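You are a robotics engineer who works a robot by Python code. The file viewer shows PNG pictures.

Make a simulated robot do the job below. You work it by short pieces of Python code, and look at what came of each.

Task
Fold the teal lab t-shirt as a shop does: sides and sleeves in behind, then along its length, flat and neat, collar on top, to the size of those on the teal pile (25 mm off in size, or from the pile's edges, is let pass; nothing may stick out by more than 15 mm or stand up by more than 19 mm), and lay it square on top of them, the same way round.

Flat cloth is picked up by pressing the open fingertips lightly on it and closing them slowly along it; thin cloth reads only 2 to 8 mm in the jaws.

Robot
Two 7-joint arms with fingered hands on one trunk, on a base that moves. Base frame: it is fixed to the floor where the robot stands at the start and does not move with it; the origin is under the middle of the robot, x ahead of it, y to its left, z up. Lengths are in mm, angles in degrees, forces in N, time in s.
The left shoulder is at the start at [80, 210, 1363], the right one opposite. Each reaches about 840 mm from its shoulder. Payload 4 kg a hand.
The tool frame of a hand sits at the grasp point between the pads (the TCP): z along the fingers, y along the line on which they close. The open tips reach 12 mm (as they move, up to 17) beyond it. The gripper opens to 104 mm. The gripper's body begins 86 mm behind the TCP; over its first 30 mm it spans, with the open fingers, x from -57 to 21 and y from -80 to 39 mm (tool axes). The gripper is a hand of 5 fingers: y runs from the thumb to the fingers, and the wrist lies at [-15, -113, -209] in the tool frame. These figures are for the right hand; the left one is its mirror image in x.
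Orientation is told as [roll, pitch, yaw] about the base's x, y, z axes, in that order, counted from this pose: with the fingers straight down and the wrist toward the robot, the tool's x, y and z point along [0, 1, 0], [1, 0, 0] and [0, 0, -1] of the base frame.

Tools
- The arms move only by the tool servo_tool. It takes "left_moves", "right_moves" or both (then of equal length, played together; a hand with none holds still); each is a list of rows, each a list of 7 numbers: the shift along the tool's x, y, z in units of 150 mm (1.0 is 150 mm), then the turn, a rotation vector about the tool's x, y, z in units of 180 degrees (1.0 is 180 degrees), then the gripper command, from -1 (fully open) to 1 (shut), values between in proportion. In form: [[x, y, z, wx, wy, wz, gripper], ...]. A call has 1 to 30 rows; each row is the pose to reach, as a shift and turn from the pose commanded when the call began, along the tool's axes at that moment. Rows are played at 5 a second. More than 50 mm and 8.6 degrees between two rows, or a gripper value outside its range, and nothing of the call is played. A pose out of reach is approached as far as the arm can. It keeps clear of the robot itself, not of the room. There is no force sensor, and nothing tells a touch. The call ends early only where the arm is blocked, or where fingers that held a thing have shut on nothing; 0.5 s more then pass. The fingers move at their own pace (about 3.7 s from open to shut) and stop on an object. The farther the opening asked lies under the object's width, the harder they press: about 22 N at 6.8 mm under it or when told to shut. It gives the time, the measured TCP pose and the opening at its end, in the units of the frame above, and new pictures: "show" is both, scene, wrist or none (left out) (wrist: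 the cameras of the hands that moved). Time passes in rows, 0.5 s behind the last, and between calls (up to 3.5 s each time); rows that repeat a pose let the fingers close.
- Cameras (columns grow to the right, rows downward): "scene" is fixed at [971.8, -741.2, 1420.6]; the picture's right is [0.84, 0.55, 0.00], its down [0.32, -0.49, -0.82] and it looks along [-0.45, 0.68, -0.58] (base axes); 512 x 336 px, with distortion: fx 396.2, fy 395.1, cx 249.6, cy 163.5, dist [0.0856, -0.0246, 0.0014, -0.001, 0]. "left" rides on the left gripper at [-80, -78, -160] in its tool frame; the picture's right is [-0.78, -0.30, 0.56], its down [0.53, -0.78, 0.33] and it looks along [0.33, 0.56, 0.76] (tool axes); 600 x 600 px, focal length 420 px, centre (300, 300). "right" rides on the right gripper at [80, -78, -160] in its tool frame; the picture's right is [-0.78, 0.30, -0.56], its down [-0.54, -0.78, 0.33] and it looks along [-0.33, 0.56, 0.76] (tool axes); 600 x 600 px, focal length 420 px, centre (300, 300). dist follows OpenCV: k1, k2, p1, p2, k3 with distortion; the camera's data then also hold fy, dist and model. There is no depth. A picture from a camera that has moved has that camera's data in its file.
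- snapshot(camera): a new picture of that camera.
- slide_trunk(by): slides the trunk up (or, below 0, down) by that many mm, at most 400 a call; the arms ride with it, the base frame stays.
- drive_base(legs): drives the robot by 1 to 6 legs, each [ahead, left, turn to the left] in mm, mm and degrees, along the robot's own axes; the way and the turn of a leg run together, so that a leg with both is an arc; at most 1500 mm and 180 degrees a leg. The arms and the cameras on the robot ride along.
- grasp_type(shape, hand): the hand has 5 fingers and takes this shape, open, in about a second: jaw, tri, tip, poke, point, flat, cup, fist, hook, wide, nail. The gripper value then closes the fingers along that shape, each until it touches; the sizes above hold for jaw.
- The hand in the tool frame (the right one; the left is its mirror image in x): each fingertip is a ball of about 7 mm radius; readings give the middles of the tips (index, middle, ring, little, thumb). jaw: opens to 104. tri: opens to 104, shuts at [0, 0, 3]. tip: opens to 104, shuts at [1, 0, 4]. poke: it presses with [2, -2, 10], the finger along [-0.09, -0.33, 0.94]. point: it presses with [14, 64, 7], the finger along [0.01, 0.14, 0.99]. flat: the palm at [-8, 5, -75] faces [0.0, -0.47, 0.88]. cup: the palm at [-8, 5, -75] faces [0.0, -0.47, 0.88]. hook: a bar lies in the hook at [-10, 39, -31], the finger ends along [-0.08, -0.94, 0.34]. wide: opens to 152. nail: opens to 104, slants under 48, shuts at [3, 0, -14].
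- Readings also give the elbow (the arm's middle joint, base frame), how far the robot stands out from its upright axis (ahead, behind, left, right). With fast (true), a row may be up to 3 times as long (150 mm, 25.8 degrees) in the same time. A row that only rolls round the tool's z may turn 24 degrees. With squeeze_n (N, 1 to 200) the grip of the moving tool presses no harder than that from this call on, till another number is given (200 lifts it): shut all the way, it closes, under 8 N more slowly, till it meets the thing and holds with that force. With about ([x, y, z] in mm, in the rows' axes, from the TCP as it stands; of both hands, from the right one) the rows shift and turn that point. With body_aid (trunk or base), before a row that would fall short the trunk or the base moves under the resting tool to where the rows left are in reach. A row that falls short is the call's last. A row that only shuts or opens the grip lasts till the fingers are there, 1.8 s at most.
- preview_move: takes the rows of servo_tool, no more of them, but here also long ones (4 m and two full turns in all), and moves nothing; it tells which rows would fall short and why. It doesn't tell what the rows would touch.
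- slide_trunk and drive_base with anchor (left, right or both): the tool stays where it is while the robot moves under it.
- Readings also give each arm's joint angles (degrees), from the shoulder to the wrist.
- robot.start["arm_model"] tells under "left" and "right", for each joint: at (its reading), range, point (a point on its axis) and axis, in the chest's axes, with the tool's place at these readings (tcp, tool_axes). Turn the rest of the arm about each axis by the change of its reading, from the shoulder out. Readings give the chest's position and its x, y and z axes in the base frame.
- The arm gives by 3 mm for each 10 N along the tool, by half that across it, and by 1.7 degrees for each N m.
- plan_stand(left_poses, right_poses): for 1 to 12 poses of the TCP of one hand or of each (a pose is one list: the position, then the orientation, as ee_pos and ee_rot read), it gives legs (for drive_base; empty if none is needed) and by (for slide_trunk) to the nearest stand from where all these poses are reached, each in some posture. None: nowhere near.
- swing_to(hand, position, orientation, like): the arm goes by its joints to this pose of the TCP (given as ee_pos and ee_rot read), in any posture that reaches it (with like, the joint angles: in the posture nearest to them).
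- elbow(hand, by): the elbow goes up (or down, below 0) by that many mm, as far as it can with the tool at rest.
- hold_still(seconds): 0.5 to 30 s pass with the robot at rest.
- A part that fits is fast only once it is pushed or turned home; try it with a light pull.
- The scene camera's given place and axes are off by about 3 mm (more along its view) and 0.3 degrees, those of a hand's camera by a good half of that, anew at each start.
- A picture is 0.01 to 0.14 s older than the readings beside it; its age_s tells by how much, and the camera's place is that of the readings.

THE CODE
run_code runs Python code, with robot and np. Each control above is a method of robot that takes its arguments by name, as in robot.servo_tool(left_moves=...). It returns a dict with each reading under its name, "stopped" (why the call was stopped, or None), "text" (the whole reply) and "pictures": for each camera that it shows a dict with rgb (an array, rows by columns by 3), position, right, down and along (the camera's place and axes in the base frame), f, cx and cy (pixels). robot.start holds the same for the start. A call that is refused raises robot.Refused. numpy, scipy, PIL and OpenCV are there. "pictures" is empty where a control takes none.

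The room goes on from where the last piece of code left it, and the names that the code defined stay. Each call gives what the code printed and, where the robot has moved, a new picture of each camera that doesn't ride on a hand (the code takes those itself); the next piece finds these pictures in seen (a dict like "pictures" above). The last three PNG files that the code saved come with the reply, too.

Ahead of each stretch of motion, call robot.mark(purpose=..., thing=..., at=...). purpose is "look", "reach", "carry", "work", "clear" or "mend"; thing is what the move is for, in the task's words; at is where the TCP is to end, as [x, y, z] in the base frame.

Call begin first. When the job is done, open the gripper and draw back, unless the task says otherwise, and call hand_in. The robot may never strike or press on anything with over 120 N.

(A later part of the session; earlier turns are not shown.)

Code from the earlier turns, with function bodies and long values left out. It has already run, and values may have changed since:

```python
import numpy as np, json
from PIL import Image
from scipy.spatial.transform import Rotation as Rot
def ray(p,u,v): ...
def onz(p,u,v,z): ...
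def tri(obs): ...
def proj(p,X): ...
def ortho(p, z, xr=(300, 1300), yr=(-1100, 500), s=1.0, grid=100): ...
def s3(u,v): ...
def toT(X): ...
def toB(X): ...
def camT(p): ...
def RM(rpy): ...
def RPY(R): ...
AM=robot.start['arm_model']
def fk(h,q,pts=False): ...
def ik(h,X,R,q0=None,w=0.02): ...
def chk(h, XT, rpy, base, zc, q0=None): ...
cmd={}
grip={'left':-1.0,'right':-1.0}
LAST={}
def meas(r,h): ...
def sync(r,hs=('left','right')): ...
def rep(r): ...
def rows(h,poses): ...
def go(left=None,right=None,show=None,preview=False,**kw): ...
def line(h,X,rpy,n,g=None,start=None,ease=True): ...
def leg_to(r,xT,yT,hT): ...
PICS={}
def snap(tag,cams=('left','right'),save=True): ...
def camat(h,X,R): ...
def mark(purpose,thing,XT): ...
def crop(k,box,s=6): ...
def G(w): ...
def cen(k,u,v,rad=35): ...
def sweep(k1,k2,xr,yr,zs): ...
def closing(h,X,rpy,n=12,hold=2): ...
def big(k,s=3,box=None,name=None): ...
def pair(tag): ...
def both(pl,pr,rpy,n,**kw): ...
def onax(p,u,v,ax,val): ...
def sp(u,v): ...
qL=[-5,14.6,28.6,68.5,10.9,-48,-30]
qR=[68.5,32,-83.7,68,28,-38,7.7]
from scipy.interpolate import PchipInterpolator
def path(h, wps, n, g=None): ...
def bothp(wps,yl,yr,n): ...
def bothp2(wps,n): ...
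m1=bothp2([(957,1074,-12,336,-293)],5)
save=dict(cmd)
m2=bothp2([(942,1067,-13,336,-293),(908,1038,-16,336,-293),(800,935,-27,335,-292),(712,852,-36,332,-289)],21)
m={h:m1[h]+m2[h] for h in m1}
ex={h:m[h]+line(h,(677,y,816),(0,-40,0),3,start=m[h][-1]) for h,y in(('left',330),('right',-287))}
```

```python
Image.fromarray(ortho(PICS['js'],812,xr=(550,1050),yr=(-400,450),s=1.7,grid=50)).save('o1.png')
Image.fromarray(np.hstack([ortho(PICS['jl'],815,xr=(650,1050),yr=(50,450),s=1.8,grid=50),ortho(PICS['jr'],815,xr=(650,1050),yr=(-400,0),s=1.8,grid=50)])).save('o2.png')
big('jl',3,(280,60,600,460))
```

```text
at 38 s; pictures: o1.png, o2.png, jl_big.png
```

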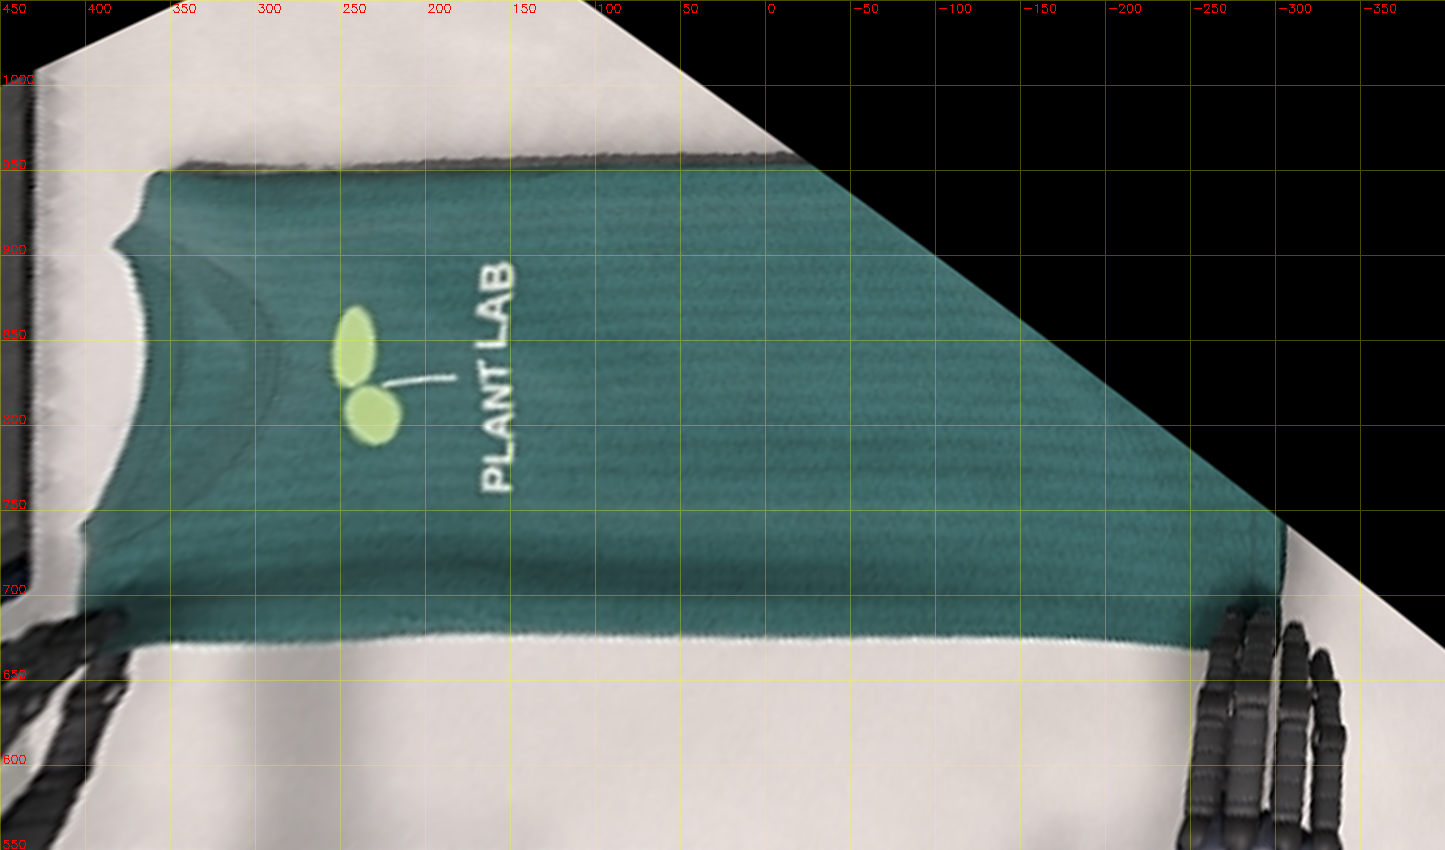

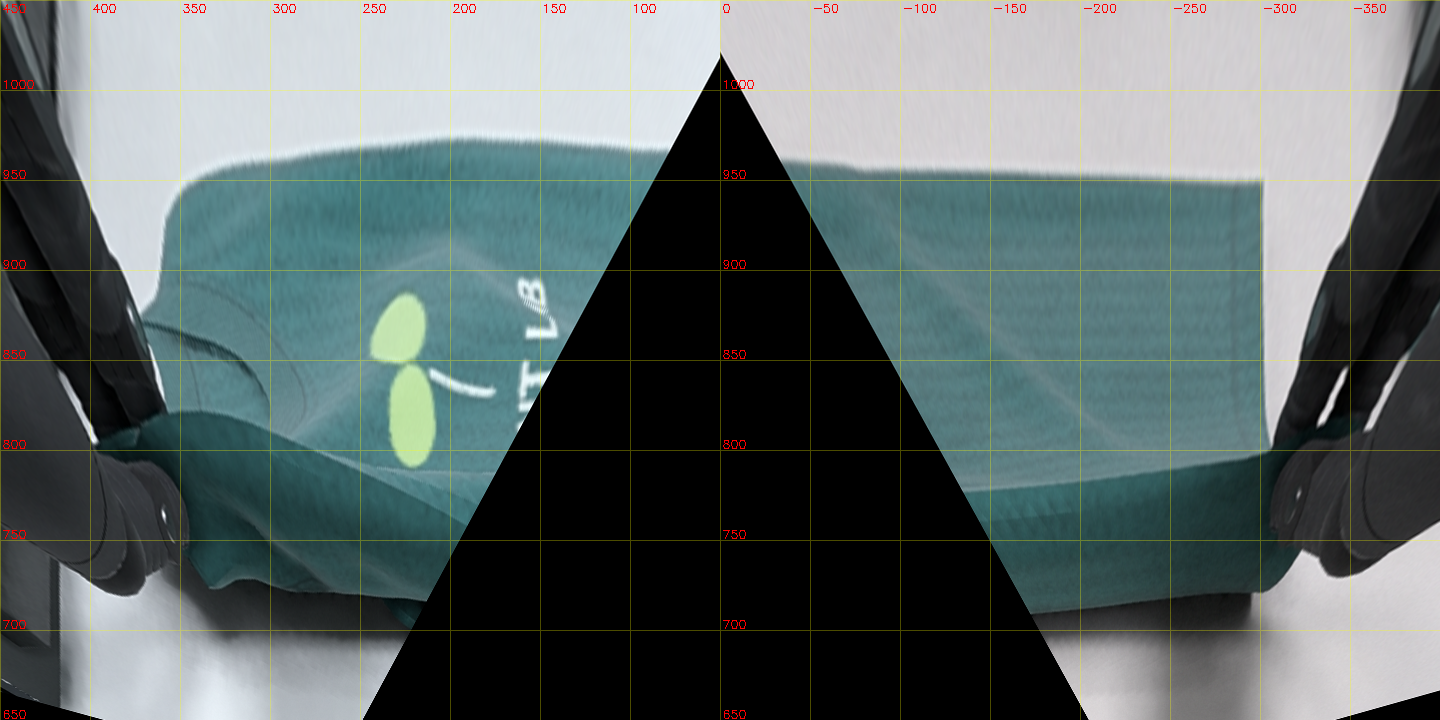

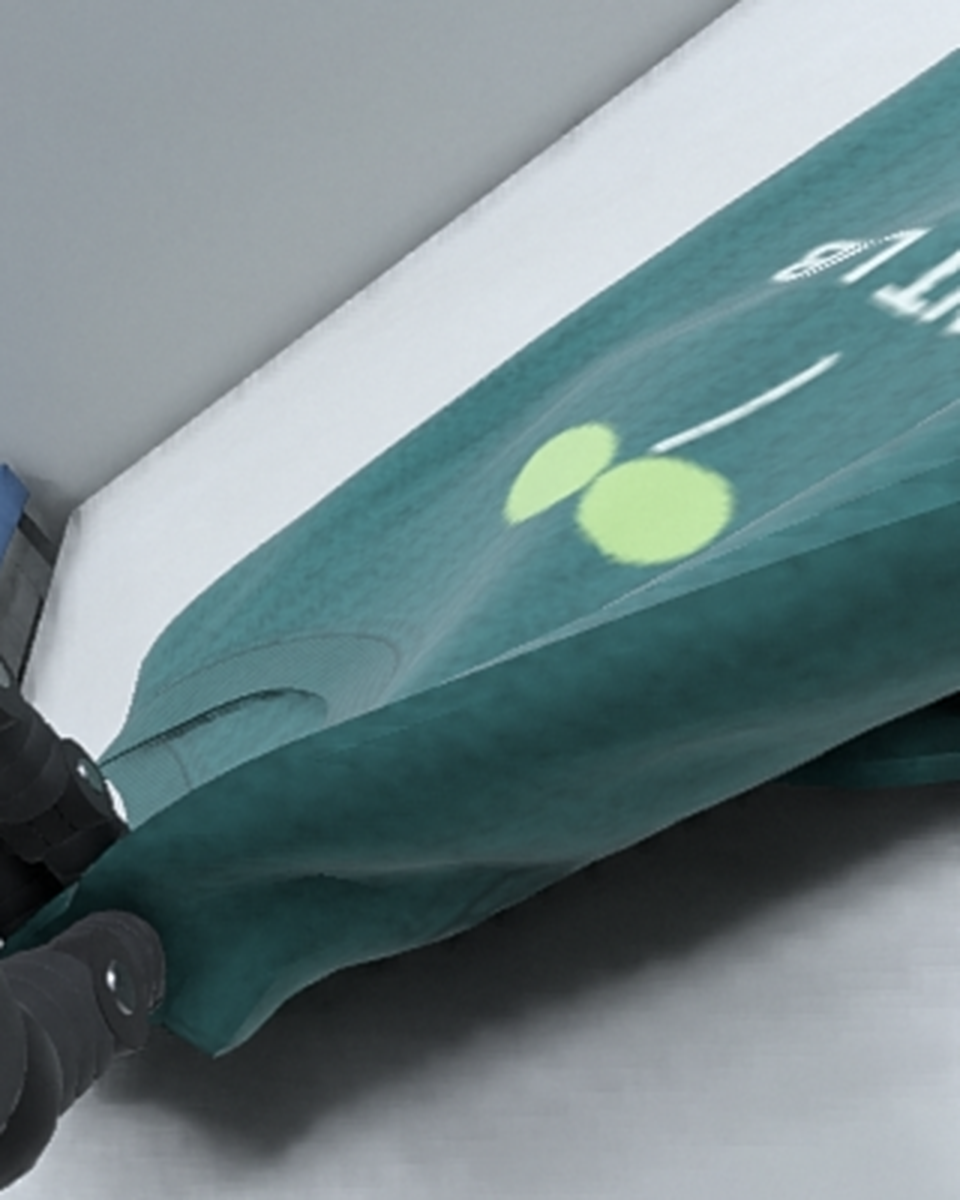

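```python
def lp(u,v): return (280+(u+.5)/3-.5,60+(v+.5)/3-.5)
Sx=PICS['js'];Lx=PICS['jl']
for nm,a,b in[('junction',(1130,665),(590,478)),('leaf1',(1104,658),(656,511)),('leaf2',(1161,683),(562,468)),('leaf2 end',(1190,702),(590,425)),('stem top',(1118,676),(657,447)),('stem bot',(1088,704),(835,358)),('B',(1135,777),(820,255)),('T',(1065,720),(905,300)),('collar',(1345,660),(105,760))]:
    print(nm,tri([(Sx,*sp(*a)),(Lx,*lp(*b))]))
big('js',6,(300,150,480,290))
```

```text
junction (array([828.8, 227.4, 824. ]), [0.6, 0.6])
leaf1 (array([809.9, 222.8, 818.4]), [1.4, 1.4])
leaf2 (array([851.8, 230.3, 821.6]), [2.1, 2.1])
leaf2 end (array([875.2, 222.5, 822.2]), [8.0, 8.0])
stem top (array([829.5, 213.5, 821.5]), [1.0, 1.0])
stem bot (array([831.9, 178. , 816.4]), [2.4, 2.4])
B (array([892. , 153.3, 814.8]), [1.5, 1.5])
T (array([833. , 158.7, 815.8]), [1.6, 1.6])
collar (array([904.9, 380.8, 802.2]), [0.4, 0.4])
at 38 s; pictures: js_big.png
```

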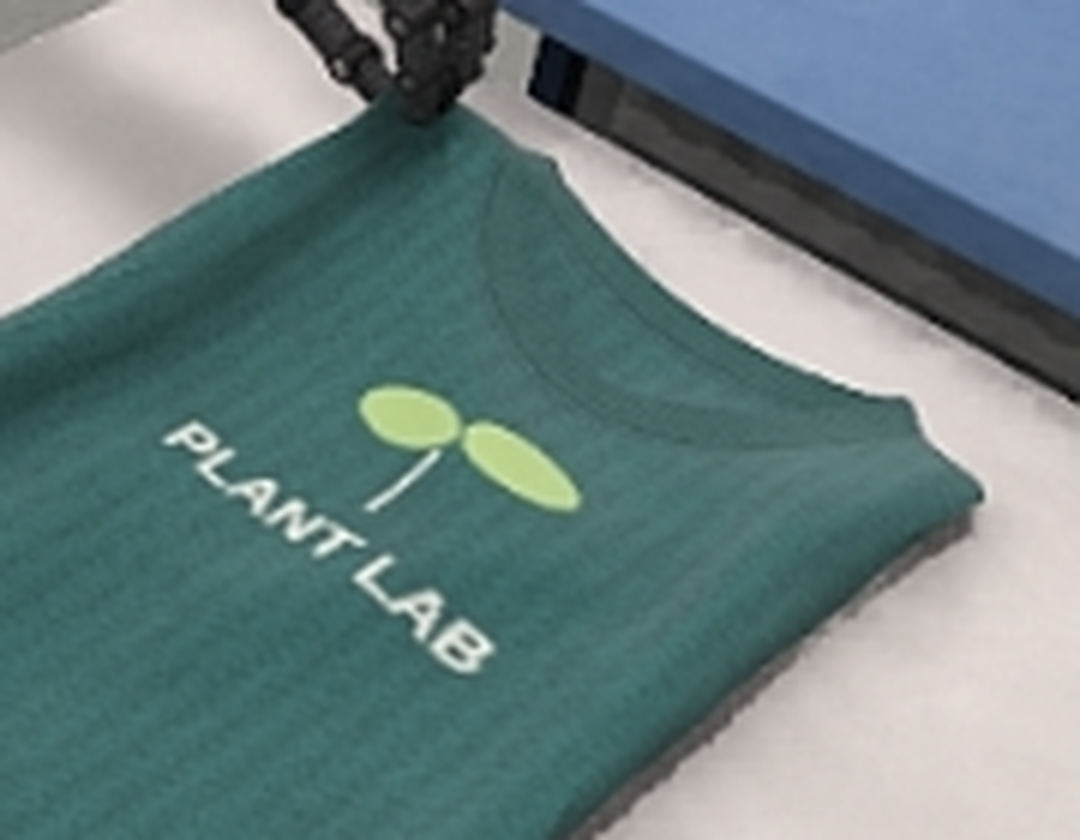

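```python
mark('work','teal lab t-shirt, set the near fold down',(680,-287,818))
r=go(**bothp2([(693,838,-38,331,-288),(680,818,-40,329,-286)],6))
snap('k',('left','right','scene'),save=False);pair('k')
Image.fromarray(ortho(PICS['ks'],812,xr=(550,1050),yr=(-400,450),s=1.7,grid=50)).save('o1.png')
Image.fromarray(np.hstack([ortho(PICS['kl'],815,xr=(650,1050),yr=(50,450),s=1.8,grid=50),ortho(PICS['kr'],815,xr=(650,1050),yr=(-400,0),s=1.8,grid=50)])).save('o2.png')
```

```text
t 40.4 stopped None base [232.3  35.6] 0.6000000000000014 chest z 1363.1
  left [679.5 330.5 818.6] [  0.1 -39.9  -0. ] w 5.7 dcmd [-0.5  1.5  0.6] q [18.1, -10.9, 11.2, 63.4, 125.6, -36.8, -136.7] elb [ 241.5  216.7 1072. ]
  right [ 678.5 -284.8  818.6] [ -0.  -39.7   0.2] w 4.1 dcmd [-1.5  1.2  0.6] q [100.8, 37.1, -140.8, 62.3, 60.8, 40.3, -14.4] elb [ 268.4 -363.1 1133. ]
at 40 s; pictures: scene, k_pair.png, o1.png, o2.png
```

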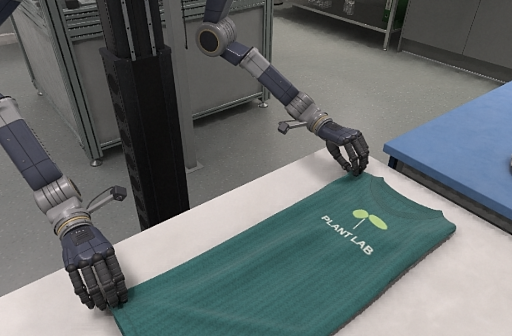

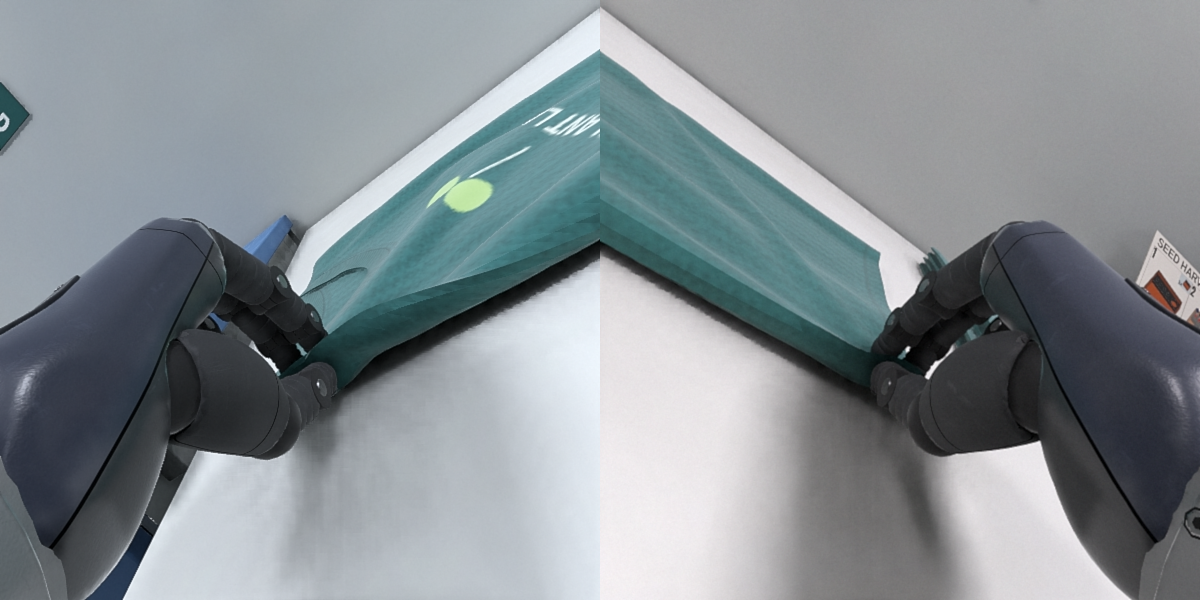

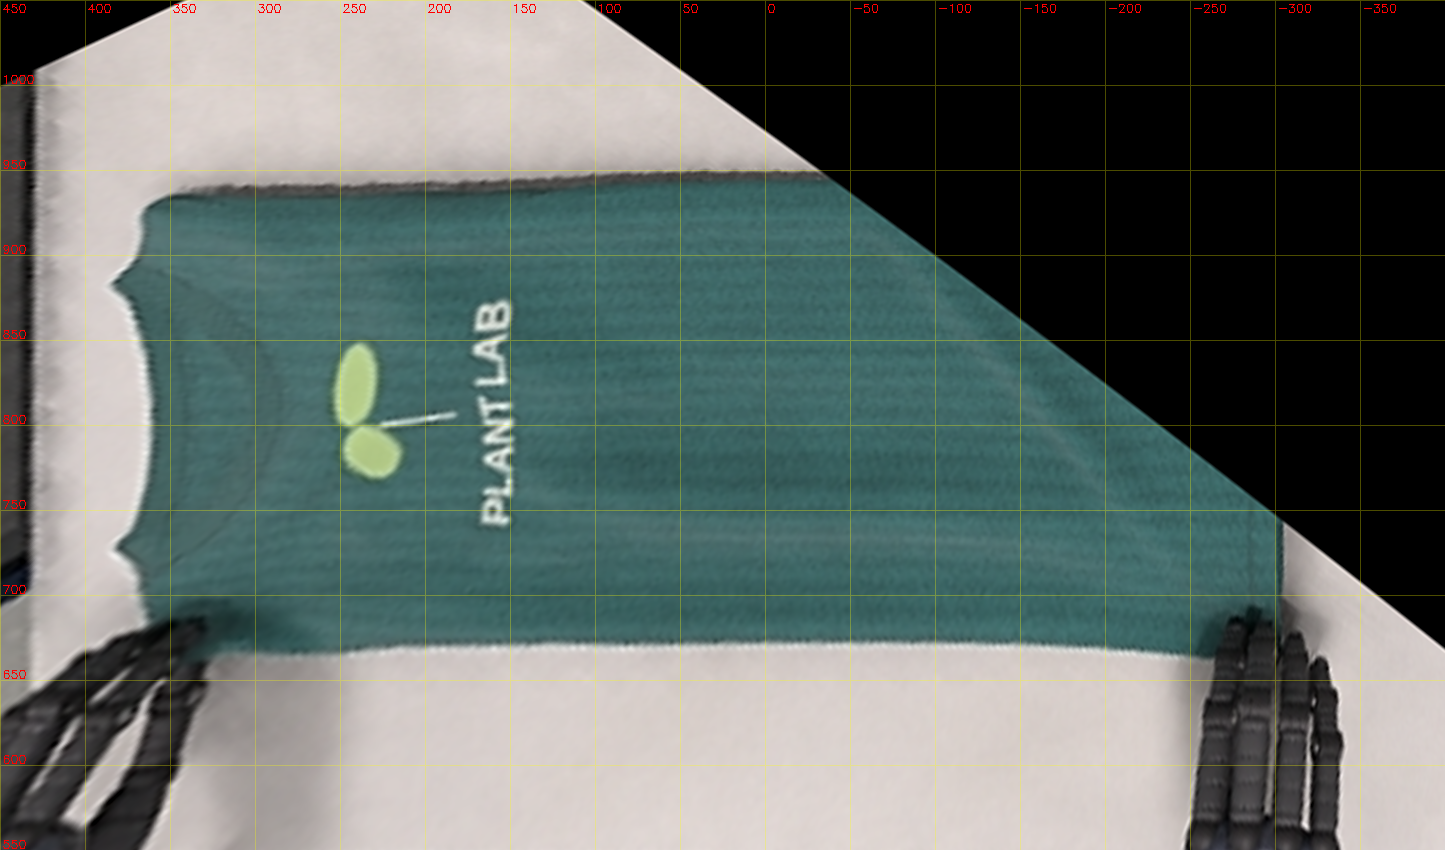

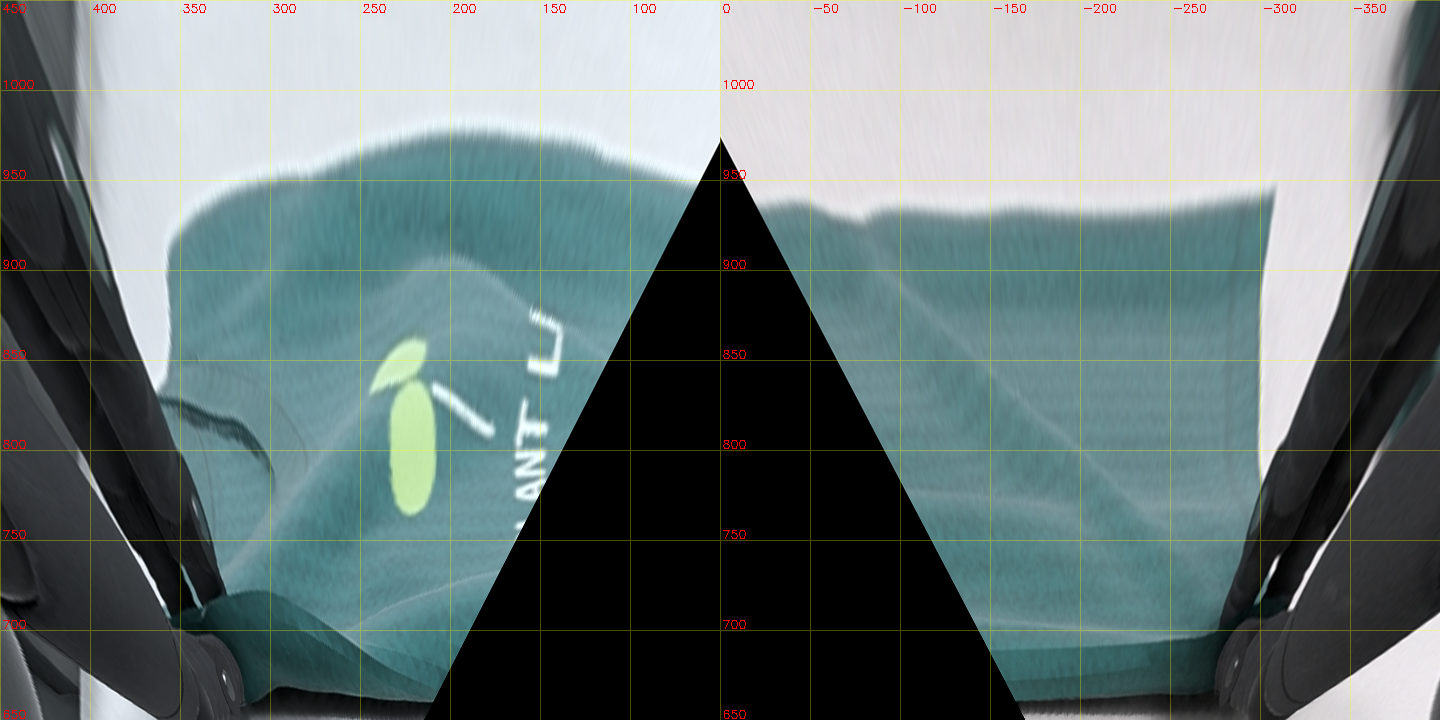

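```python
def release_rows(h,y):
    X0,Ra=cmd[h];out=[]
    for i,(dx,dz,w) in enumerate([(0,1,12),(-1,3.5,18),(-2,6,24),(-3,8.5,30),(-5,10.5,34),(-13,12,37),(-26,15,40),(-40,22,43)]):
        out.append((X0+np.array([dx,0,dz]),Ra,G(w)))
    out+=line(h,(630,y,960),(0,-12,0),7,G(56),start=out[-1])
    return out
mark('clear','teal lab t-shirt',(630,-240,960))
r=go(left=release_rows('left',290),right=release_rows('right',-240))
snap('l',('left','right','scene'),save=False);pair('l');big('ls')
Image.fromarray(ortho(PICS['ls'],812,xr=(550,1050),yr=(-400,450),s=1.7,grid=50)).save('o1.png')
```

```text
t 43.2 stopped None base [232.3  35.6] 0.6000000000000014 chest z 1362.9
  left [639.  330.2 840.9] [  0.1 -39.9  -0. ] w 46.1 dcmd [   9.    40.2 -119.1] q [15.5, -19.4, 14.6, 73.2, 124.6, -37.1, -132.9] elb [ 201.2  207.3 1086. ]
  right [ 654.  -285.6  833.7] [ -0.1 -39.7   0.2] w 41.3 dcmd [  24.   -45.6 -126.3] q [106.6, 41.0, -146.6, 68.8, 62.7, 41.0, -17.1] elb [ 246.5 -373.2 1147. ]
at 43 s; pictures: scene, l_pair.png, ls_big.png, o1.png
```

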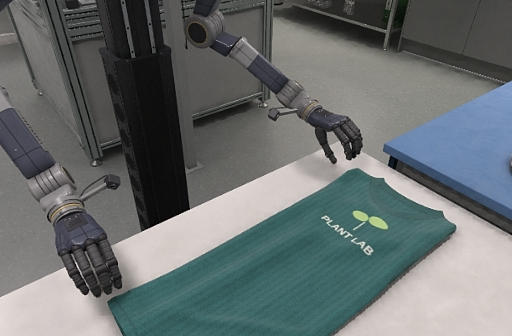

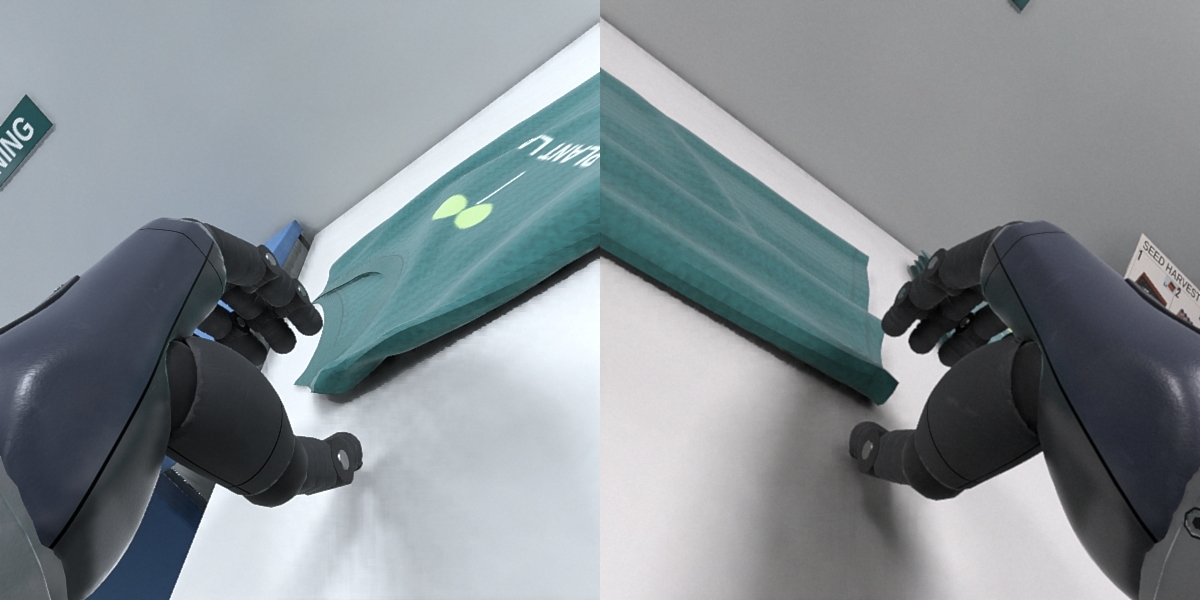

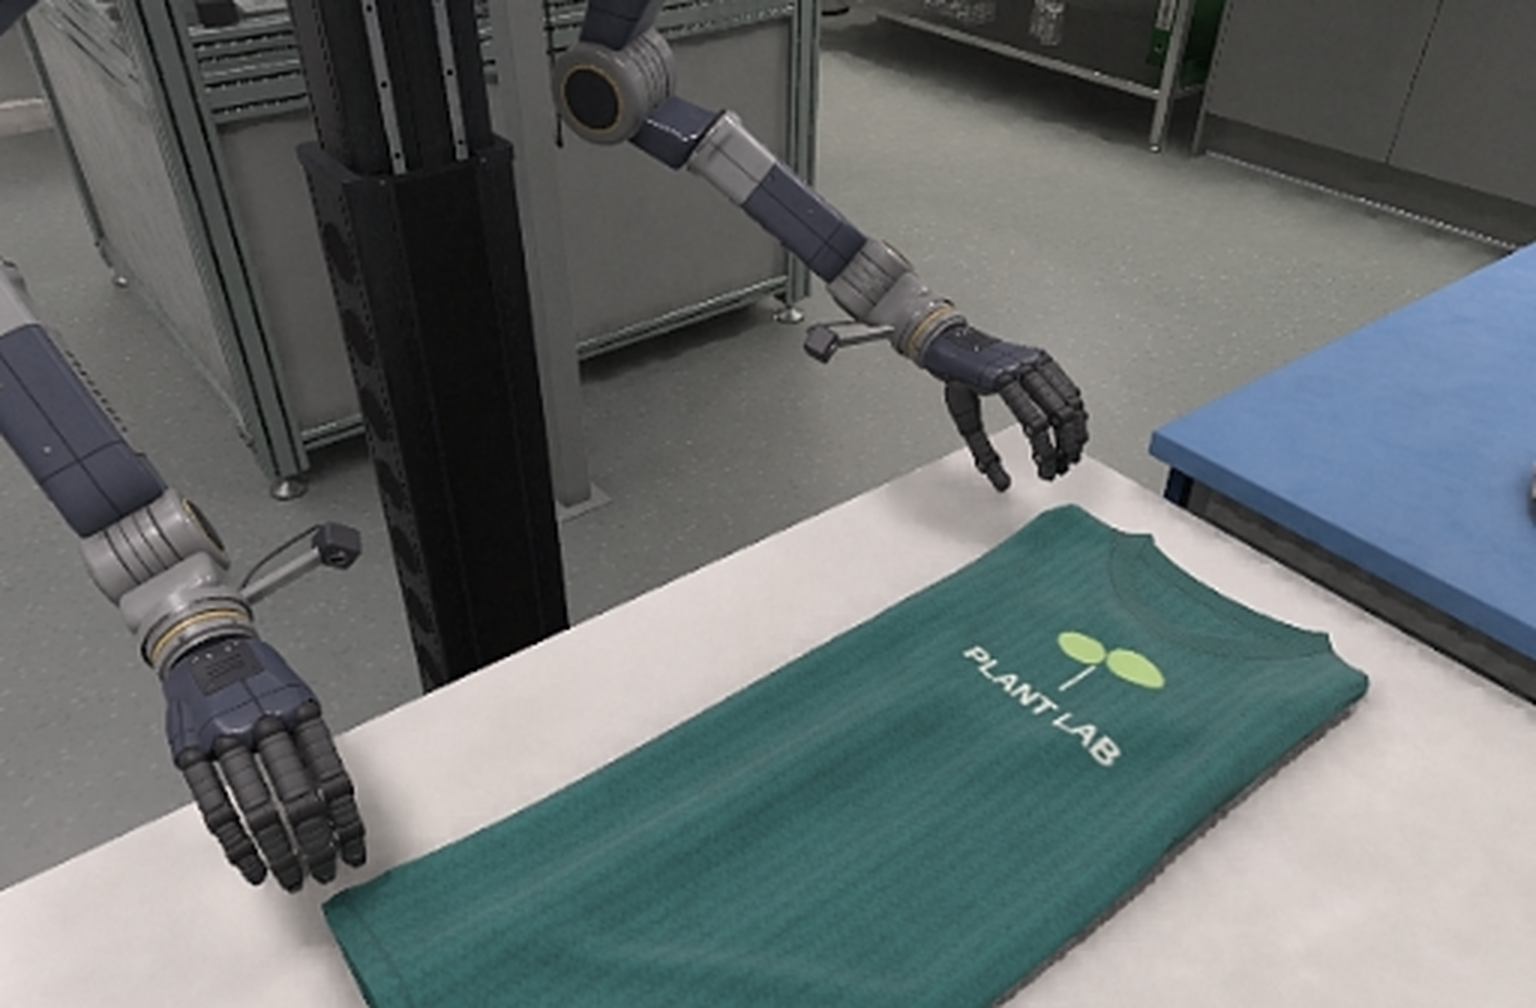

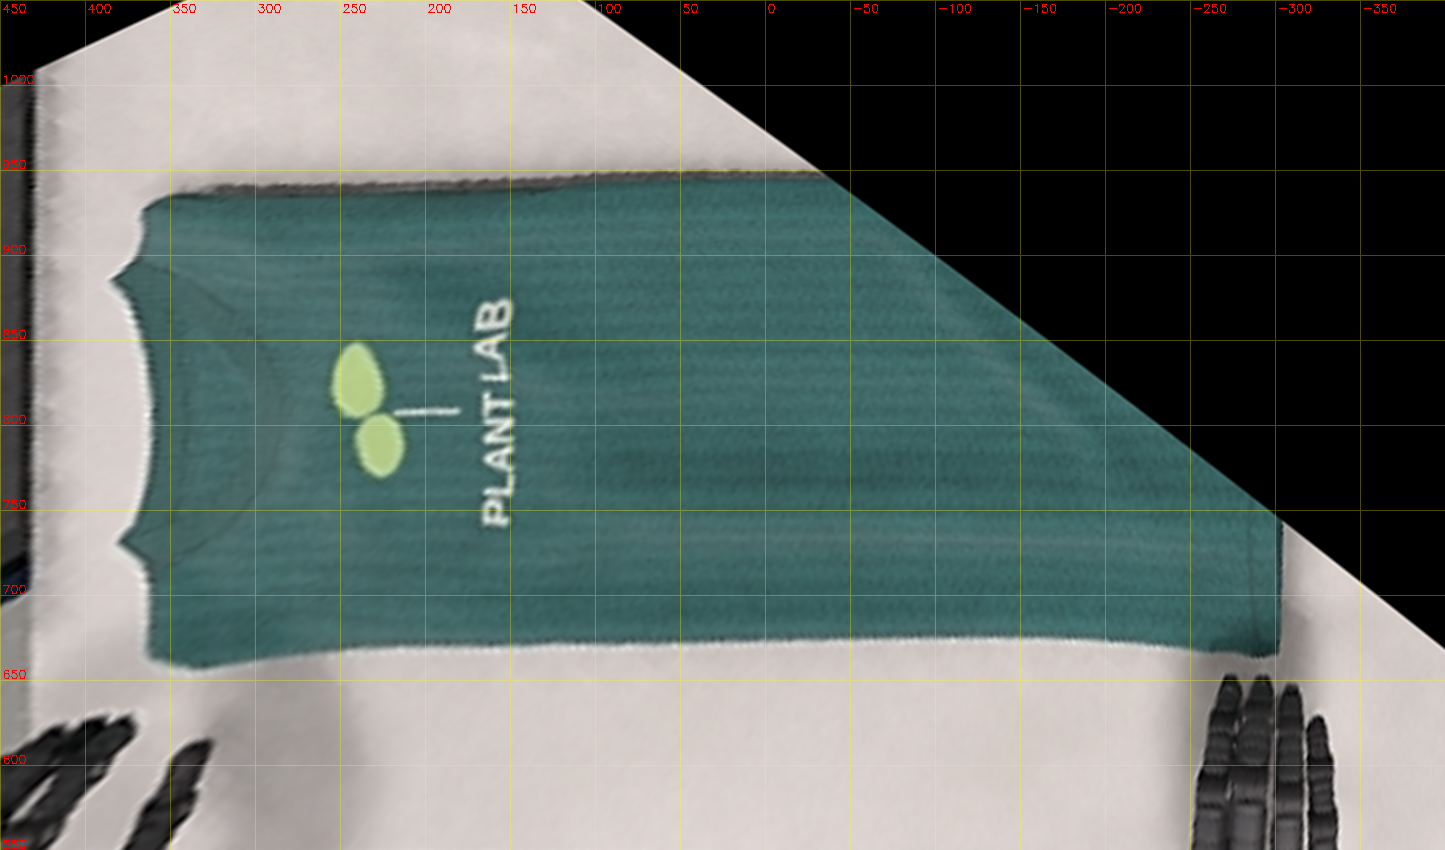

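```python
print(r['text'][:900])
sync(r);grip['left']=G(43);grip['right']=G(43)
m=dict(left=path('left',[((645,320,900),(0,-28,0)),((670,280,1000),(0,-10,10))],8),right=path('right',[((665,-280,890),(0,-28,0)),((730,-220,1000),(0,-10,15))],8))
_=go(preview=True,**m)
```

```text
clock: 43.2
left_ee_pos: [713.4, 91.7, 840.9]
left_ee_rot: [0.1, -39.9, -20.0]
left_gripper_width: 46.1
left_shape: jaw
left_fingertips: [[-5.3, 29.4, 4.0], [11.7, 28.0, 3.3], [28.2, 29.5, 0.9], [42.6, 30.2, -12.0], [1.0, -33.8, 3.5]]
left_joint angles: [15.5, -19.4, 14.6, 73.2, 124.6, -37.1, -132.9]
left_elbow: [260.0, 126.0, 1086.0]
right_ee_pos: [516.9, -492.1, 833.7]
right_ee_rot: [-0.1, -39.7, -19.8]
right_gripper_width: 41.3
right_shape: jaw
right_fingertips: [[5.8, 28.2, 4.8], [-11.3, 28.2, 3.4], [-27.7, 28.7, -0.2], [-43.0, 30.8, -11.9], [-0.7, -29.6, 3.3]]
right_joint angles: [106.6, 41.0, -146.6, 68.8, 62.7, 41.0, -17.1]
right_elbow: [104.0, -435.0, 1147.0]
right hand out of reach, approached as far as the arm can: row 8 (row 8: joint 1, 3 at its end (1 is at the shoulder); short by 17.0 mm and 0.0 degrees)
left joints allow a turn about the tool's z of: [120.0, -90.0]
right jo
every row is in reach
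left fingertips at the last pose, as now bent (base frame): [[753.0, 23.0, 1001.0], [755.0, 40.0, 1001.0], [758.0, 57.0, 1004.0], [759.0, 72.0, 1017.0], [693.0, 40.0, 991.0]]
right fingertips at the last pose, as now bent (base frame): [[639.0, -453.0, 1001.0], [637.0, -470.0, 1001.0], [636.0, -487.0, 1006.0], [634.0, -501.0, 1018.0], [581.0, -455.0, 992.0]]
at 43 s; pictures: scene
```

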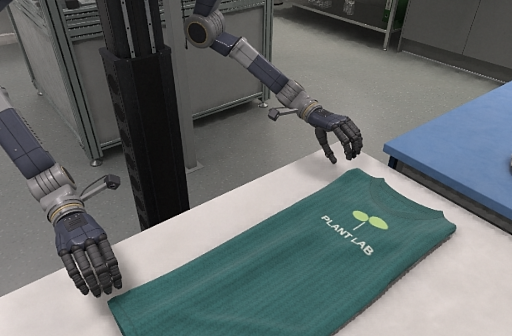

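```python
Sx=PICS['ls']
rs=[ray(Sx,*sp(u,v)) for u,v in[(390,560),(478,560),(560,560)]]
for hw in(40,50,60,70):
    o=rs[0][0];f=lambda i,y:o+rs[i][1]*(y-o[1])/rs[i][1][1]
    print(hw,f(0,35.6-hw),f(1,35.6-hw),f(2,35.6+hw))
S0=PICS['0s']
for z in (150,200,250,300):
    print(z,[ (toB(onz(S0,*sp(u,v),z))[:2]).round() for u,v in[(265,680),(440,590),(520,582),(590,615),(305,680),(370,715),(462,645)]])
def RH(yaw,pit,roll=0): return RPY(Rot.from_euler('z',yaw,degrees=True).as_matrix()@RM((roll,pit,0)))
rg=np.array(AM['left']['range'])
def marg(q): return np.minimum(q-rg[:,0],rg[:,1]-q).min()
for base in[(360,-200,45),(360,-260,50),(370,-250,60),(340,-200,55),(370,-150,50)]:
  for zc in(1363,):
    print(base,zc)
    for h,x,q in(('left',692,qL),('right',920,qR)):
        for z,pit in[(820,0),(1000,-10),(1190,-25)]:
            q,e,el=chk(h,(x,23,z),RH(90,pit),base,zc,q);print('  ',h,z,'e %.0f m %.0f'%(e,marg(q)),q.round(),el.round())
```

```text
40 [-98.5  -4.4 437.7] [212.   -4.4 636.1] [238.7  75.6 614.6]
50 [-63.3 -14.4 465. ] [238.5 -14.4 658. ] [217.6  85.6 596.2]
60 [-28.2 -24.4 492.4] [265.  -24.4 679.8] [196.5  95.6 577.9]
70 [  7.  -34.4 519.7] [291.6 -34.4 701.6] [175.4 105.6 559.6]
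150 [array([-344.,  -44.]), array([-279.,  244.]), array([-183.,  330.]), array([-33., 328.]), array([-295.,  -13.]), array([-160.,  -11.]), array([-154.,  167.])]
200 [array([-293.,  -72.]), array([-229.,  205.]), array([-137.,  288.]), array([  7., 286.]), array([-245.,  -42.]), array([-115.,  -40.]), array([-110.,  131.])]
250 [array([-241.,  -99.]), array([-180.,  166.]), array([-92., 246.]), array([ 46., 244.]), array([-195.,  -71.]), array([-71., -69.]), array([-66.,  95.])]
300 [array([-189., -127.]), array([-131.,  127.]), array([-47., 203.]), array([ 86., 202.]), array([-146.,  -99.]), array([-26., -98.]), array([-21.,  60.])]
(360, -200, 45) 1363
   left 820 e 0 m 31 [-60.  29.   5.  45. -39. -84. 109.] [ 389.  -31. 1091.]
   left 1000 e 0 m 4 [ -63.   32.    1.   71.  -49. -111.   92.] [ 402.  -40. 1099.]
   left 1190 e 0 m 3 [ -82.   50.   24.   76.  -91. -112.   64.] [ 435. -134. 1157.]
   right 820 e 0 m 43 [ 43.  39. -66.  45.  74. -46. -64.] [ 746. -303. 1125.]
   right 1000 e 0 m 48 [ 59.  43. -65.  77.  71. -62. -48.] [ 749. -357. 1137.]
   right 1190 e 0 m 46 [ 61.  53. -53.  90.  85. -69. -37.] [ 781. -373. 1174.]
(360, -260, 50) 1363
   left 820 e 0 m 37 [-56.  31.   5.  43. -40. -78. 102.] [ 384.  -80. 1095.]
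   left 1000 e 0 m 11 [ -59.   33.    1.   70.  -49. -104.   86.] [ 392.  -87. 1100.]
   left 1190 e 0 m 3 [ -69.   47.    9.   78.  -78. -112.   62.] [ 443. -136. 1146.]
   right 820 e 0 m 37 [ 38.  41. -62.  39.  74. -43. -62.] [ 760. -312. 1132.]
   right 1000 e 0 m 52 [ 55.  44. -62.  73.  68. -59. -44.] [ 767. -370. 1140.]
   right 1190 e 0 m 48 [ 59.  53. -52.  88.  80. -66. -34.] [ 798. -385. 1175.]
(370, -250, 60) 1363
   left 820 e 0 m 32 [-62.  36.   1.  34. -39. -75. 103.] [ 387.  -84. 1110.]
   left 1000 e 0 m 13 [ -65.   37.   -2.   64.  -47. -102.   87.] [ 388.  -90. 1110.]
   left 1190 e 0 m 3 [ -73.   50.    3.   72.  -73. -112.   64.] [ 437. -129. 1155.]
   right 820 e 0 m 43 [ 64.  36. -72.  53.  69. -45. -59.] [ 758. -317. 1116.]
   right 1000 e 0 m 28 [ 79.  40. -70.  84.  69. -61. -44.] [ 762. -365. 1130.]
   right 1190 e 0 m 27 [ 80.  51. -57.  97.  84. -68. -33.] [ 798. -380. 1168.]
(340, -200, 55) 1363
   left 820 e 0 m 22 [-64.  42.  -1.  24. -37. -77. 111.] [ 397.  -44. 1128.]
   left 1000 e 0 m 9 [ -66.   42.   -4.   56.  -44. -106.   94.] [ 392.  -49. 1126.]
   left 1190 e 0 m 3 [ -80.   56.   13.   63.  -81. -112.   70.] [ 423. -120. 1177.]
   right 820 e 0 m 46 [ 60.  37. -66.  48.  73. -49. -68.] [ 728. -289. 1120.]
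   right 1000 e 0 m 32 [ 75.  41. -65.  79.  72. -66. -52.] [ 729. -338. 1132.]
   right 1190 e 0 m 30 [ 77.  52. -52.  91.  88. -73. -41.] [ 763. -355. 1170.]
(370, -150, 50) 1363
   left 820 e 0 m 29 [-69.  33.   3.  39. -37. -86. 114.] [ 398.   -4. 1102.]
   left 1000 e 0 m 3 [ -76.   36.    6.   65.  -52. -112.   96.] [ 403.  -27. 1110.]
   left 1190 e 0 m 3 [ -94.   55.   30.   69.  -97. -112.   70.] [ 422. -125. 1178.]
   right 820 e 0 m 39 [ 68.  33. -75.  58.  70. -50. -66.] [ 727. -292. 1110.]
   right 1000 e 0 m 26 [ 81.  39. -72.  87.  73. -67. -52.] [ 728. -335. 1127.]
   right 1190 e 0 m 26 [ 81.  51. -57.  99.  91. -73. -40.] [ 766. -355. 1167.]
at 43 s; pictures: none, as the robot has not moved
```

```python
B1=(365,-275,52)
def rel(XT,yaw,Bf,Bt):
    # pose given for stand Bf -> same pose relative to the robot at stand Bt
    Rz=Rot.from_euler('z',Bt[2]-Bf[2],degrees=True).as_matrix()
    return Rz@(np.array(XT,float)-[Bf[0],Bf[1],0])+[Bt[0],Bt[1],0],yaw+Bt[2]-Bf[2]
def baseT(r):
    b=r['robot x, y, heading'];p=toT([b[0],b[1],0]);return (p[0],p[1],b[2]+20)
B0=baseT(LAST['r'])
XL,yl=rel((699,10,960),85,B1,B0);XR,yr=rel((920,10,960),95,B1,B0);print(XL,yl,XR,yr)
m=dict(left=path('left',[((648,300,905),(0,-24,3)),(XL,(0,0,yl))],16,G(66)),right=path('right',[((676,-280,885),(0,-24,4)),(XR,(0,0,yr))],16,G(66)))
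pv=go(preview=True,**m)
for B2 in[(330,-490,0),(300,-500,0),(360,-500,0)]:
  for zc in(1363,1280):
    print(B2,zc)
    for h,y,toe,q in(('left',-441,-5,np.array([-56,31,5,70,-40,-100,80.])),('right',-662,5,np.array([55,44,-62,73,68,-59,-44.]))):
        for x,z,pit in[(1000,1190,-30),(1180,1170,-30),(1000,1000,-25),(900,900,-30),(836,845,-35),(790,870,-35)]:
            q,e,el=chk(h,(x,y,z),RH(toe,pit),B2,zc,q);print('  ',h,x,z,'e %.0f m %.0f'%(e,marg(q)),q.round(),el.round())
```

```text
[663.4 -47.6 960. ] 33.599999999999994 [ 801.3 -220.3  960. ] 43.599999999999994
every row is in reach
left fingertips at the last pose, as now bent (base frame): [[636.0, -270.0, 956.0], [631.0, -254.0, 956.0], [628.0, -237.0, 959.0], [625.0, -222.0, 972.0], [574.0, -279.0, 957.0]]
right fingertips at the last pose, as now bent (base frame): [[700.0, -464.0, 957.0], [707.0, -480.0, 957.0], [715.0, -495.0, 961.0], [723.0, -508.0, 973.0], [650.0, -494.0, 958.0]]
(330, -490, 0) 1363
   left 1000 1190 e 0 m 55 [-18.  41.  -1.  85. -14. -60.  13.] [ 580. -334. 1123.]
   left 1180 1170 e 0 m 12 [-13.  76.  -1.  14. -17. -25.  19.] [ 687. -341. 1272.]
   left 1000 1000 e 0 m 65 [-17.  29.  -1.  67. -20. -36.  23.] [ 530. -316. 1091.]
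   left 900 900 e 0 m 69 [-23.   8.  -1.  71. -54. -22.  60.] [ 427. -287. 1063.]
   left 836 845 e 0 m 59 [ -28.   -1.   -3.   65. -103.  -25.  113.] [ 385. -266. 1064.]
   left 790 870 e 0 m 56 [-28. -10.  -7.  78. -94. -29. 103.] [ 346. -243. 1071.]
   right 1000 1190 e 0 m 57 [ 30.  47. -46.  90.  14. -57.  22.] [ 581. -817. 1148.]
   right 1180 1170 e 0 m 24 [  8.  73. -39.  26.  31. -27.   7.] [ 685. -750. 1261.]
   right 1000 1000 e 0 m 70 [ 23.  28. -36.  72.   6. -34.  12.] [ 522. -760. 1092.]
   right 900 900 e 0 m 69 [ 33.   3. -36.  76.  13. -12. -11.] [ 401. -708. 1063.]
   right 836 845 e 0 m 58 [  1.  -8.  -1.  71. -25.  10.  23.] [ 348. -699. 1069.]
   right 790 870 e 0 m 48 [ -2. -18.   1.  83. -26.   7.  25.] [ 298. -703. 1083.]
(330, -490, 0) 1280
   left 1000 1190 e 0 m 44 [-18.  52.  -0.  85. -13. -71.  10.] [ 621. -348. 1080.]
   left 1180 1170 e 0 m 16 [-13.  82.   0.  18. -13. -34.  14.] [ 695. -344. 1221.]
   left 1000 1000 e 0 m 65 [-17.  34.  -1.  77. -15. -50.  16.] [ 550. -323. 1019.]
   left 900 900 e 0 m 60 [-22.   8.  -2.  87. -33. -33.  37.] [ 428. -286.  980.]
   left 836 845 e 0 m 61 [-25.  -5.  -5.  85. -69. -26.  75.] [ 366. -258.  983.]
   left 790 870 e 0 m 51 [-26. -13.  -8.  96. -68. -31.  73.] [ 331. -238.  992.]
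   right 1000 1190 e 0 m 47 [ 29.  59. -44.  91.  21. -68.  24.] [ 620. -832. 1116.]
   right 1180 1170 e 0 m 26 [  8.  80. -39.  28.  32. -36.   7.] [ 696. -754. 1214.]
   right 1000 1000 e 0 m 65 [ 26.  35. -40.  82.  10. -48.  15.] [ 547. -781. 1027.]
   right 900 900 e 0 m 55 [ 34.   3. -37.  92.   7. -28.  -5.] [ 402. -709.  980.]
   right 836 845 e 0 m 54 [  1. -12.  -1.  90.  32.  -8. -33.] [ 327. -698.  991.]
   right 790 870 e 0 m 45 [  3. -21.  -2. 101.  31. -10. -33.] [ 280. -694. 1008.]
(300, -500, 0) 1363
   left 1000 1190 e 0 m 58 [-15.  45.  -1.  78. -12. -57.  12.] [ 568. -340. 1136.]
   left 1180 1170 e 19 m 3 [-11.  81.  -5.   5. -14. -19.  20.] [ 665. -343. 1295.]
   left 1000 1000 e 0 m 57 [-13.  34.  -5.  59. -17. -34.  22.] [ 526. -321. 1104.]
   left 900 900 e 0 m 64 [-21.  12.   0.  66. -50. -18.  55.] [ 420. -305. 1066.]
   left 836 845 e 0 m 57 [ -19.    3.   -7.   62. -107.  -21.  115.] [ 374. -285. 1062.]
   left 790 870 e 0 m 60 [-19.  -6. -10.  75. -95. -23. 103.] [ 329. -268. 1067.]
   right 1000 1190 e 0 m 61 [ 25.  50. -44.  82.  14. -54.  22.] [ 571. -816. 1160.]
   right 1180 1170 e 8 m 3 [ -0.  81. -28.   5.  35. -18.  -7.] [ 671. -717. 1300.]
   right 1000 1000 e 0 m 62 [ 10.  32. -21.  64.   5. -33.   6.] [ 517. -741. 1099.]
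   right 900 900 e 0 m 68 [ 14.   9. -20.  70.   2. -12.   1.] [ 402. -722. 1064.]
   right 836 845 e 0 m 64 [ 11.  -2. -13.  66. -17.   8.  16.] [ 347. -708. 1064.]
   right 790 870 e 0 m 54 [ -1. -12.  -2.  79. -21.   5.  20.] [ 295. -711. 1074.]
(300, -500, 0) 1280
   left 1000 1190 e 0 m 48 [-16.  55.   0.  78. -11. -67.   8.] [ 604. -353. 1093.]
   left 1180 1170 e 15 m 3 [-11.  88.  -2.   5. -11. -26.  14.] [ 671. -346. 1252.]
   left 1000 1000 e 0 m 67 [-14.  38.  -3.  69. -12. -47.  15.] [ 543. -329. 1032.]
   left 900 900 e 0 m 65 [-19.  12.  -2.  82. -28. -31.  32.] [ 421. -303.  983.]
   left 836 845 e 0 m 65 [-21.  -1.  -5.  81. -64. -22.  69.] [ 355. -278.  980.]
   left 790 870 e 0 m 54 [-22.  -9.  -7.  93. -62. -27.  66.] [ 317. -261.  987.]
   right 1000 1190 e 0 m 51 [ 26.  63. -44.  83.  21. -64.  24.] [ 606. -833. 1130.]
   right 1180 1170 e 4 m 3 [ -0.  89. -32.   5.  37. -26.  -5.] [ 677. -719. 1259.]
   right 1000 1000 e 0 m 69 [ 16.  38. -29.  74.   8. -46.  11.] [ 539. -765. 1033.]
   right 900 900 e 0 m 61 [ 22.   9. -28.  86.   2. -27.   3.] [ 404. -729.  982.]
   right 836 845 e 0 m 60 [  9.  -6. -11.  86.  20.  -9. -22.] [ 326. -704.  984.]
   right 790 870 e 0 m 49 [  8. -16.  -9.  98.  20. -11. -23.] [ 279. -697.  997.]
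(360, -500, 0) 1363
   left 1000 1190 e 0 m 52 [-19.  36.   1.  93. -14. -63.  11.] [ 590. -342. 1109.]
   left 1180 1170 e 0 m 34 [-13.  65.   2.  36. -13. -34.  12.] [ 694. -349. 1219.]
   left 1000 1000 e 0 m 72 [-19.  23.   1.  75. -19. -38.  20.] [ 530. -321. 1079.]
   left 900 900 e 0 m 68 [-23.   2.  -1.  77. -55. -22.  61.] [ 428. -284. 1063.]
   left 836 845 e 0 m 59 [ -34.   -7.    2.   70. -103.  -27.  113.] [ 392. -258. 1067.]
   left 790 870 e 0 m 51 [-34. -15.  -4.  81. -95. -32. 106.] [ 357. -233. 1079.]
   right 1000 1190 e 0 m 49 [ 32.  43. -47.  98.  11. -61.  23.] [ 595. -823. 1135.]
   right 1180 1170 e 0 m 40 [ 12.  67. -42.  42.  23. -33.  17.] [ 698. -780. 1231.]
   right 1000 1000 e 0 m 67 [ 28.  24. -42.  80.   2. -37.  15.] [ 526. -771. 1083.]
   right 900 900 e 0 m 62 [ 27.  -4. -28.  81.  15. -12. -18.] [ 401. -701. 1065.]
   right 836 845 e 0 m 53 [ -6. -13.   1.  75.  -2.  10.   3.] [ 352. -717. 1075.]
   right 790 870 e 0 m 43 [ -4. -23.  -1.  86.  -2.   9.   2.] [ 304. -718. 1094.]
(360, -500, 0) 1280
   left 1000 1190 e 0 m 39 [-19.  48.   0.  93. -13. -76.   8.] [ 638. -356. 1066.]
   left 1180 1170 e 0 m 36 [-13.  73.   2.  38. -11. -44.   9.] [ 711. -352. 1172.]
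   left 1000 1000 e 0 m 62 [-18.  28.   0.  85. -14. -52.  15.] [ 555. -328. 1006.]
   left 900 900 e 0 m 54 [-22.   2.  -2.  93. -34. -34.  37.] [ 429. -284.  980.]
   left 836 845 e 0 m 55 [-24. -11.  -6.  90. -73. -26.  78.] [ 369. -255.  989.]
   left 790 870 e 0 m 47 [-26. -19. -10. 100. -73. -31.  77.] [ 334. -235. 1003.]
   right 1000 1190 e 0 m 43 [ 30.  57. -44.  98.  19. -72.  26.] [ 642. -841. 1104.]
   right 1180 1170 e 0 m 42 [ 13.  75. -41.  44.  27. -43.  15.] [ 713. -783. 1186.]
   right 1000 1000 e 0 m 58 [ 30.  31. -45.  89.   7. -51.  18.] [ 556. -792. 1017.]
   right 900 900 e 0 m 50 [ 33.  -4. -35.  97.   6. -28.  -9.] [ 402. -698.  982.]
   right 836 845 e 0 m 49 [ -2. -17.  -2.  94.  17.  -5. -18.] [ 329. -713. 1000.]
   right 790 870 e 0 m 39 [ -1. -27.  -2. 104.  16.  -6. -18.] [ 283. -712. 1023.]
at 43 s; pictures: scene
```

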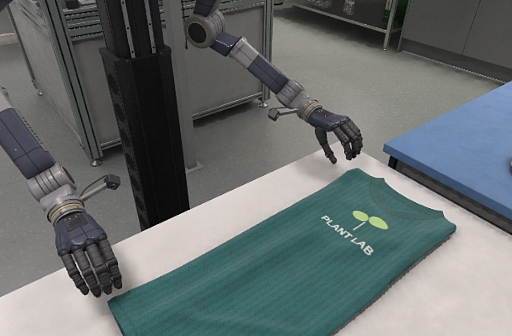

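```python
XL,yl=rel((690,0,960),85,B1,B0);XR,yr=rel((929,0,960),95,B1,B0)
m=dict(left=path('left',[((648,300,905),(0,-24,3)),(XL,(0,0,yl))],16,G(66)),right=path('right',[((676,-280,885),(0,-24,4)),(XR,(0,0,yr))],16,G(66)))
print(np.array([np.linalg.norm(camat('left',a[0],a[1])['position']-camat('right',b[0],b[1])['position']) for a,b in zip(m['left'],m['right'])]))
mark('reach','teal lab t-shirt, both edges at mid-length',XR)
r=go(**m);print([l for l in r['text'].split('\n') if 'reach' in l or 'short' in l])
snap('m',('left','right','scene'),save=False);pair('m');big('ms')
```

```text
[448.5 440.5 429.9 414.7 396.  374.2 349.5 322.  292.1 260.4 227.6 194.7 163.1 134.2 109.9  92. ]
t 47.2 stopped None base [232.3  35.6] 0.6000000000000014 chest z 1363.4
  left [649.6 -46.8 960.3] [ 0.1 -0.2 33.4] w 65.2 dcmd [-0.4  0.1  0.3] q [84.0, -46.4, -106.5, 74.2, -77.7, -73.8, 66.5] elb [ 272.7   34.3 1152. ]
  right [ 798.4 -233.7  960.8] [-0.1  0.  43.6] w 65.7 dcmd [-0.7 -0.1  0.8] q [50.6, 83.6, -124.0, 68.5, 132.6, -26.1, -53.8] elb [ 494.1 -416.1 1341. ]
[]
at 47 s; pictures: scene, m_pair.png, ms_big.png
```

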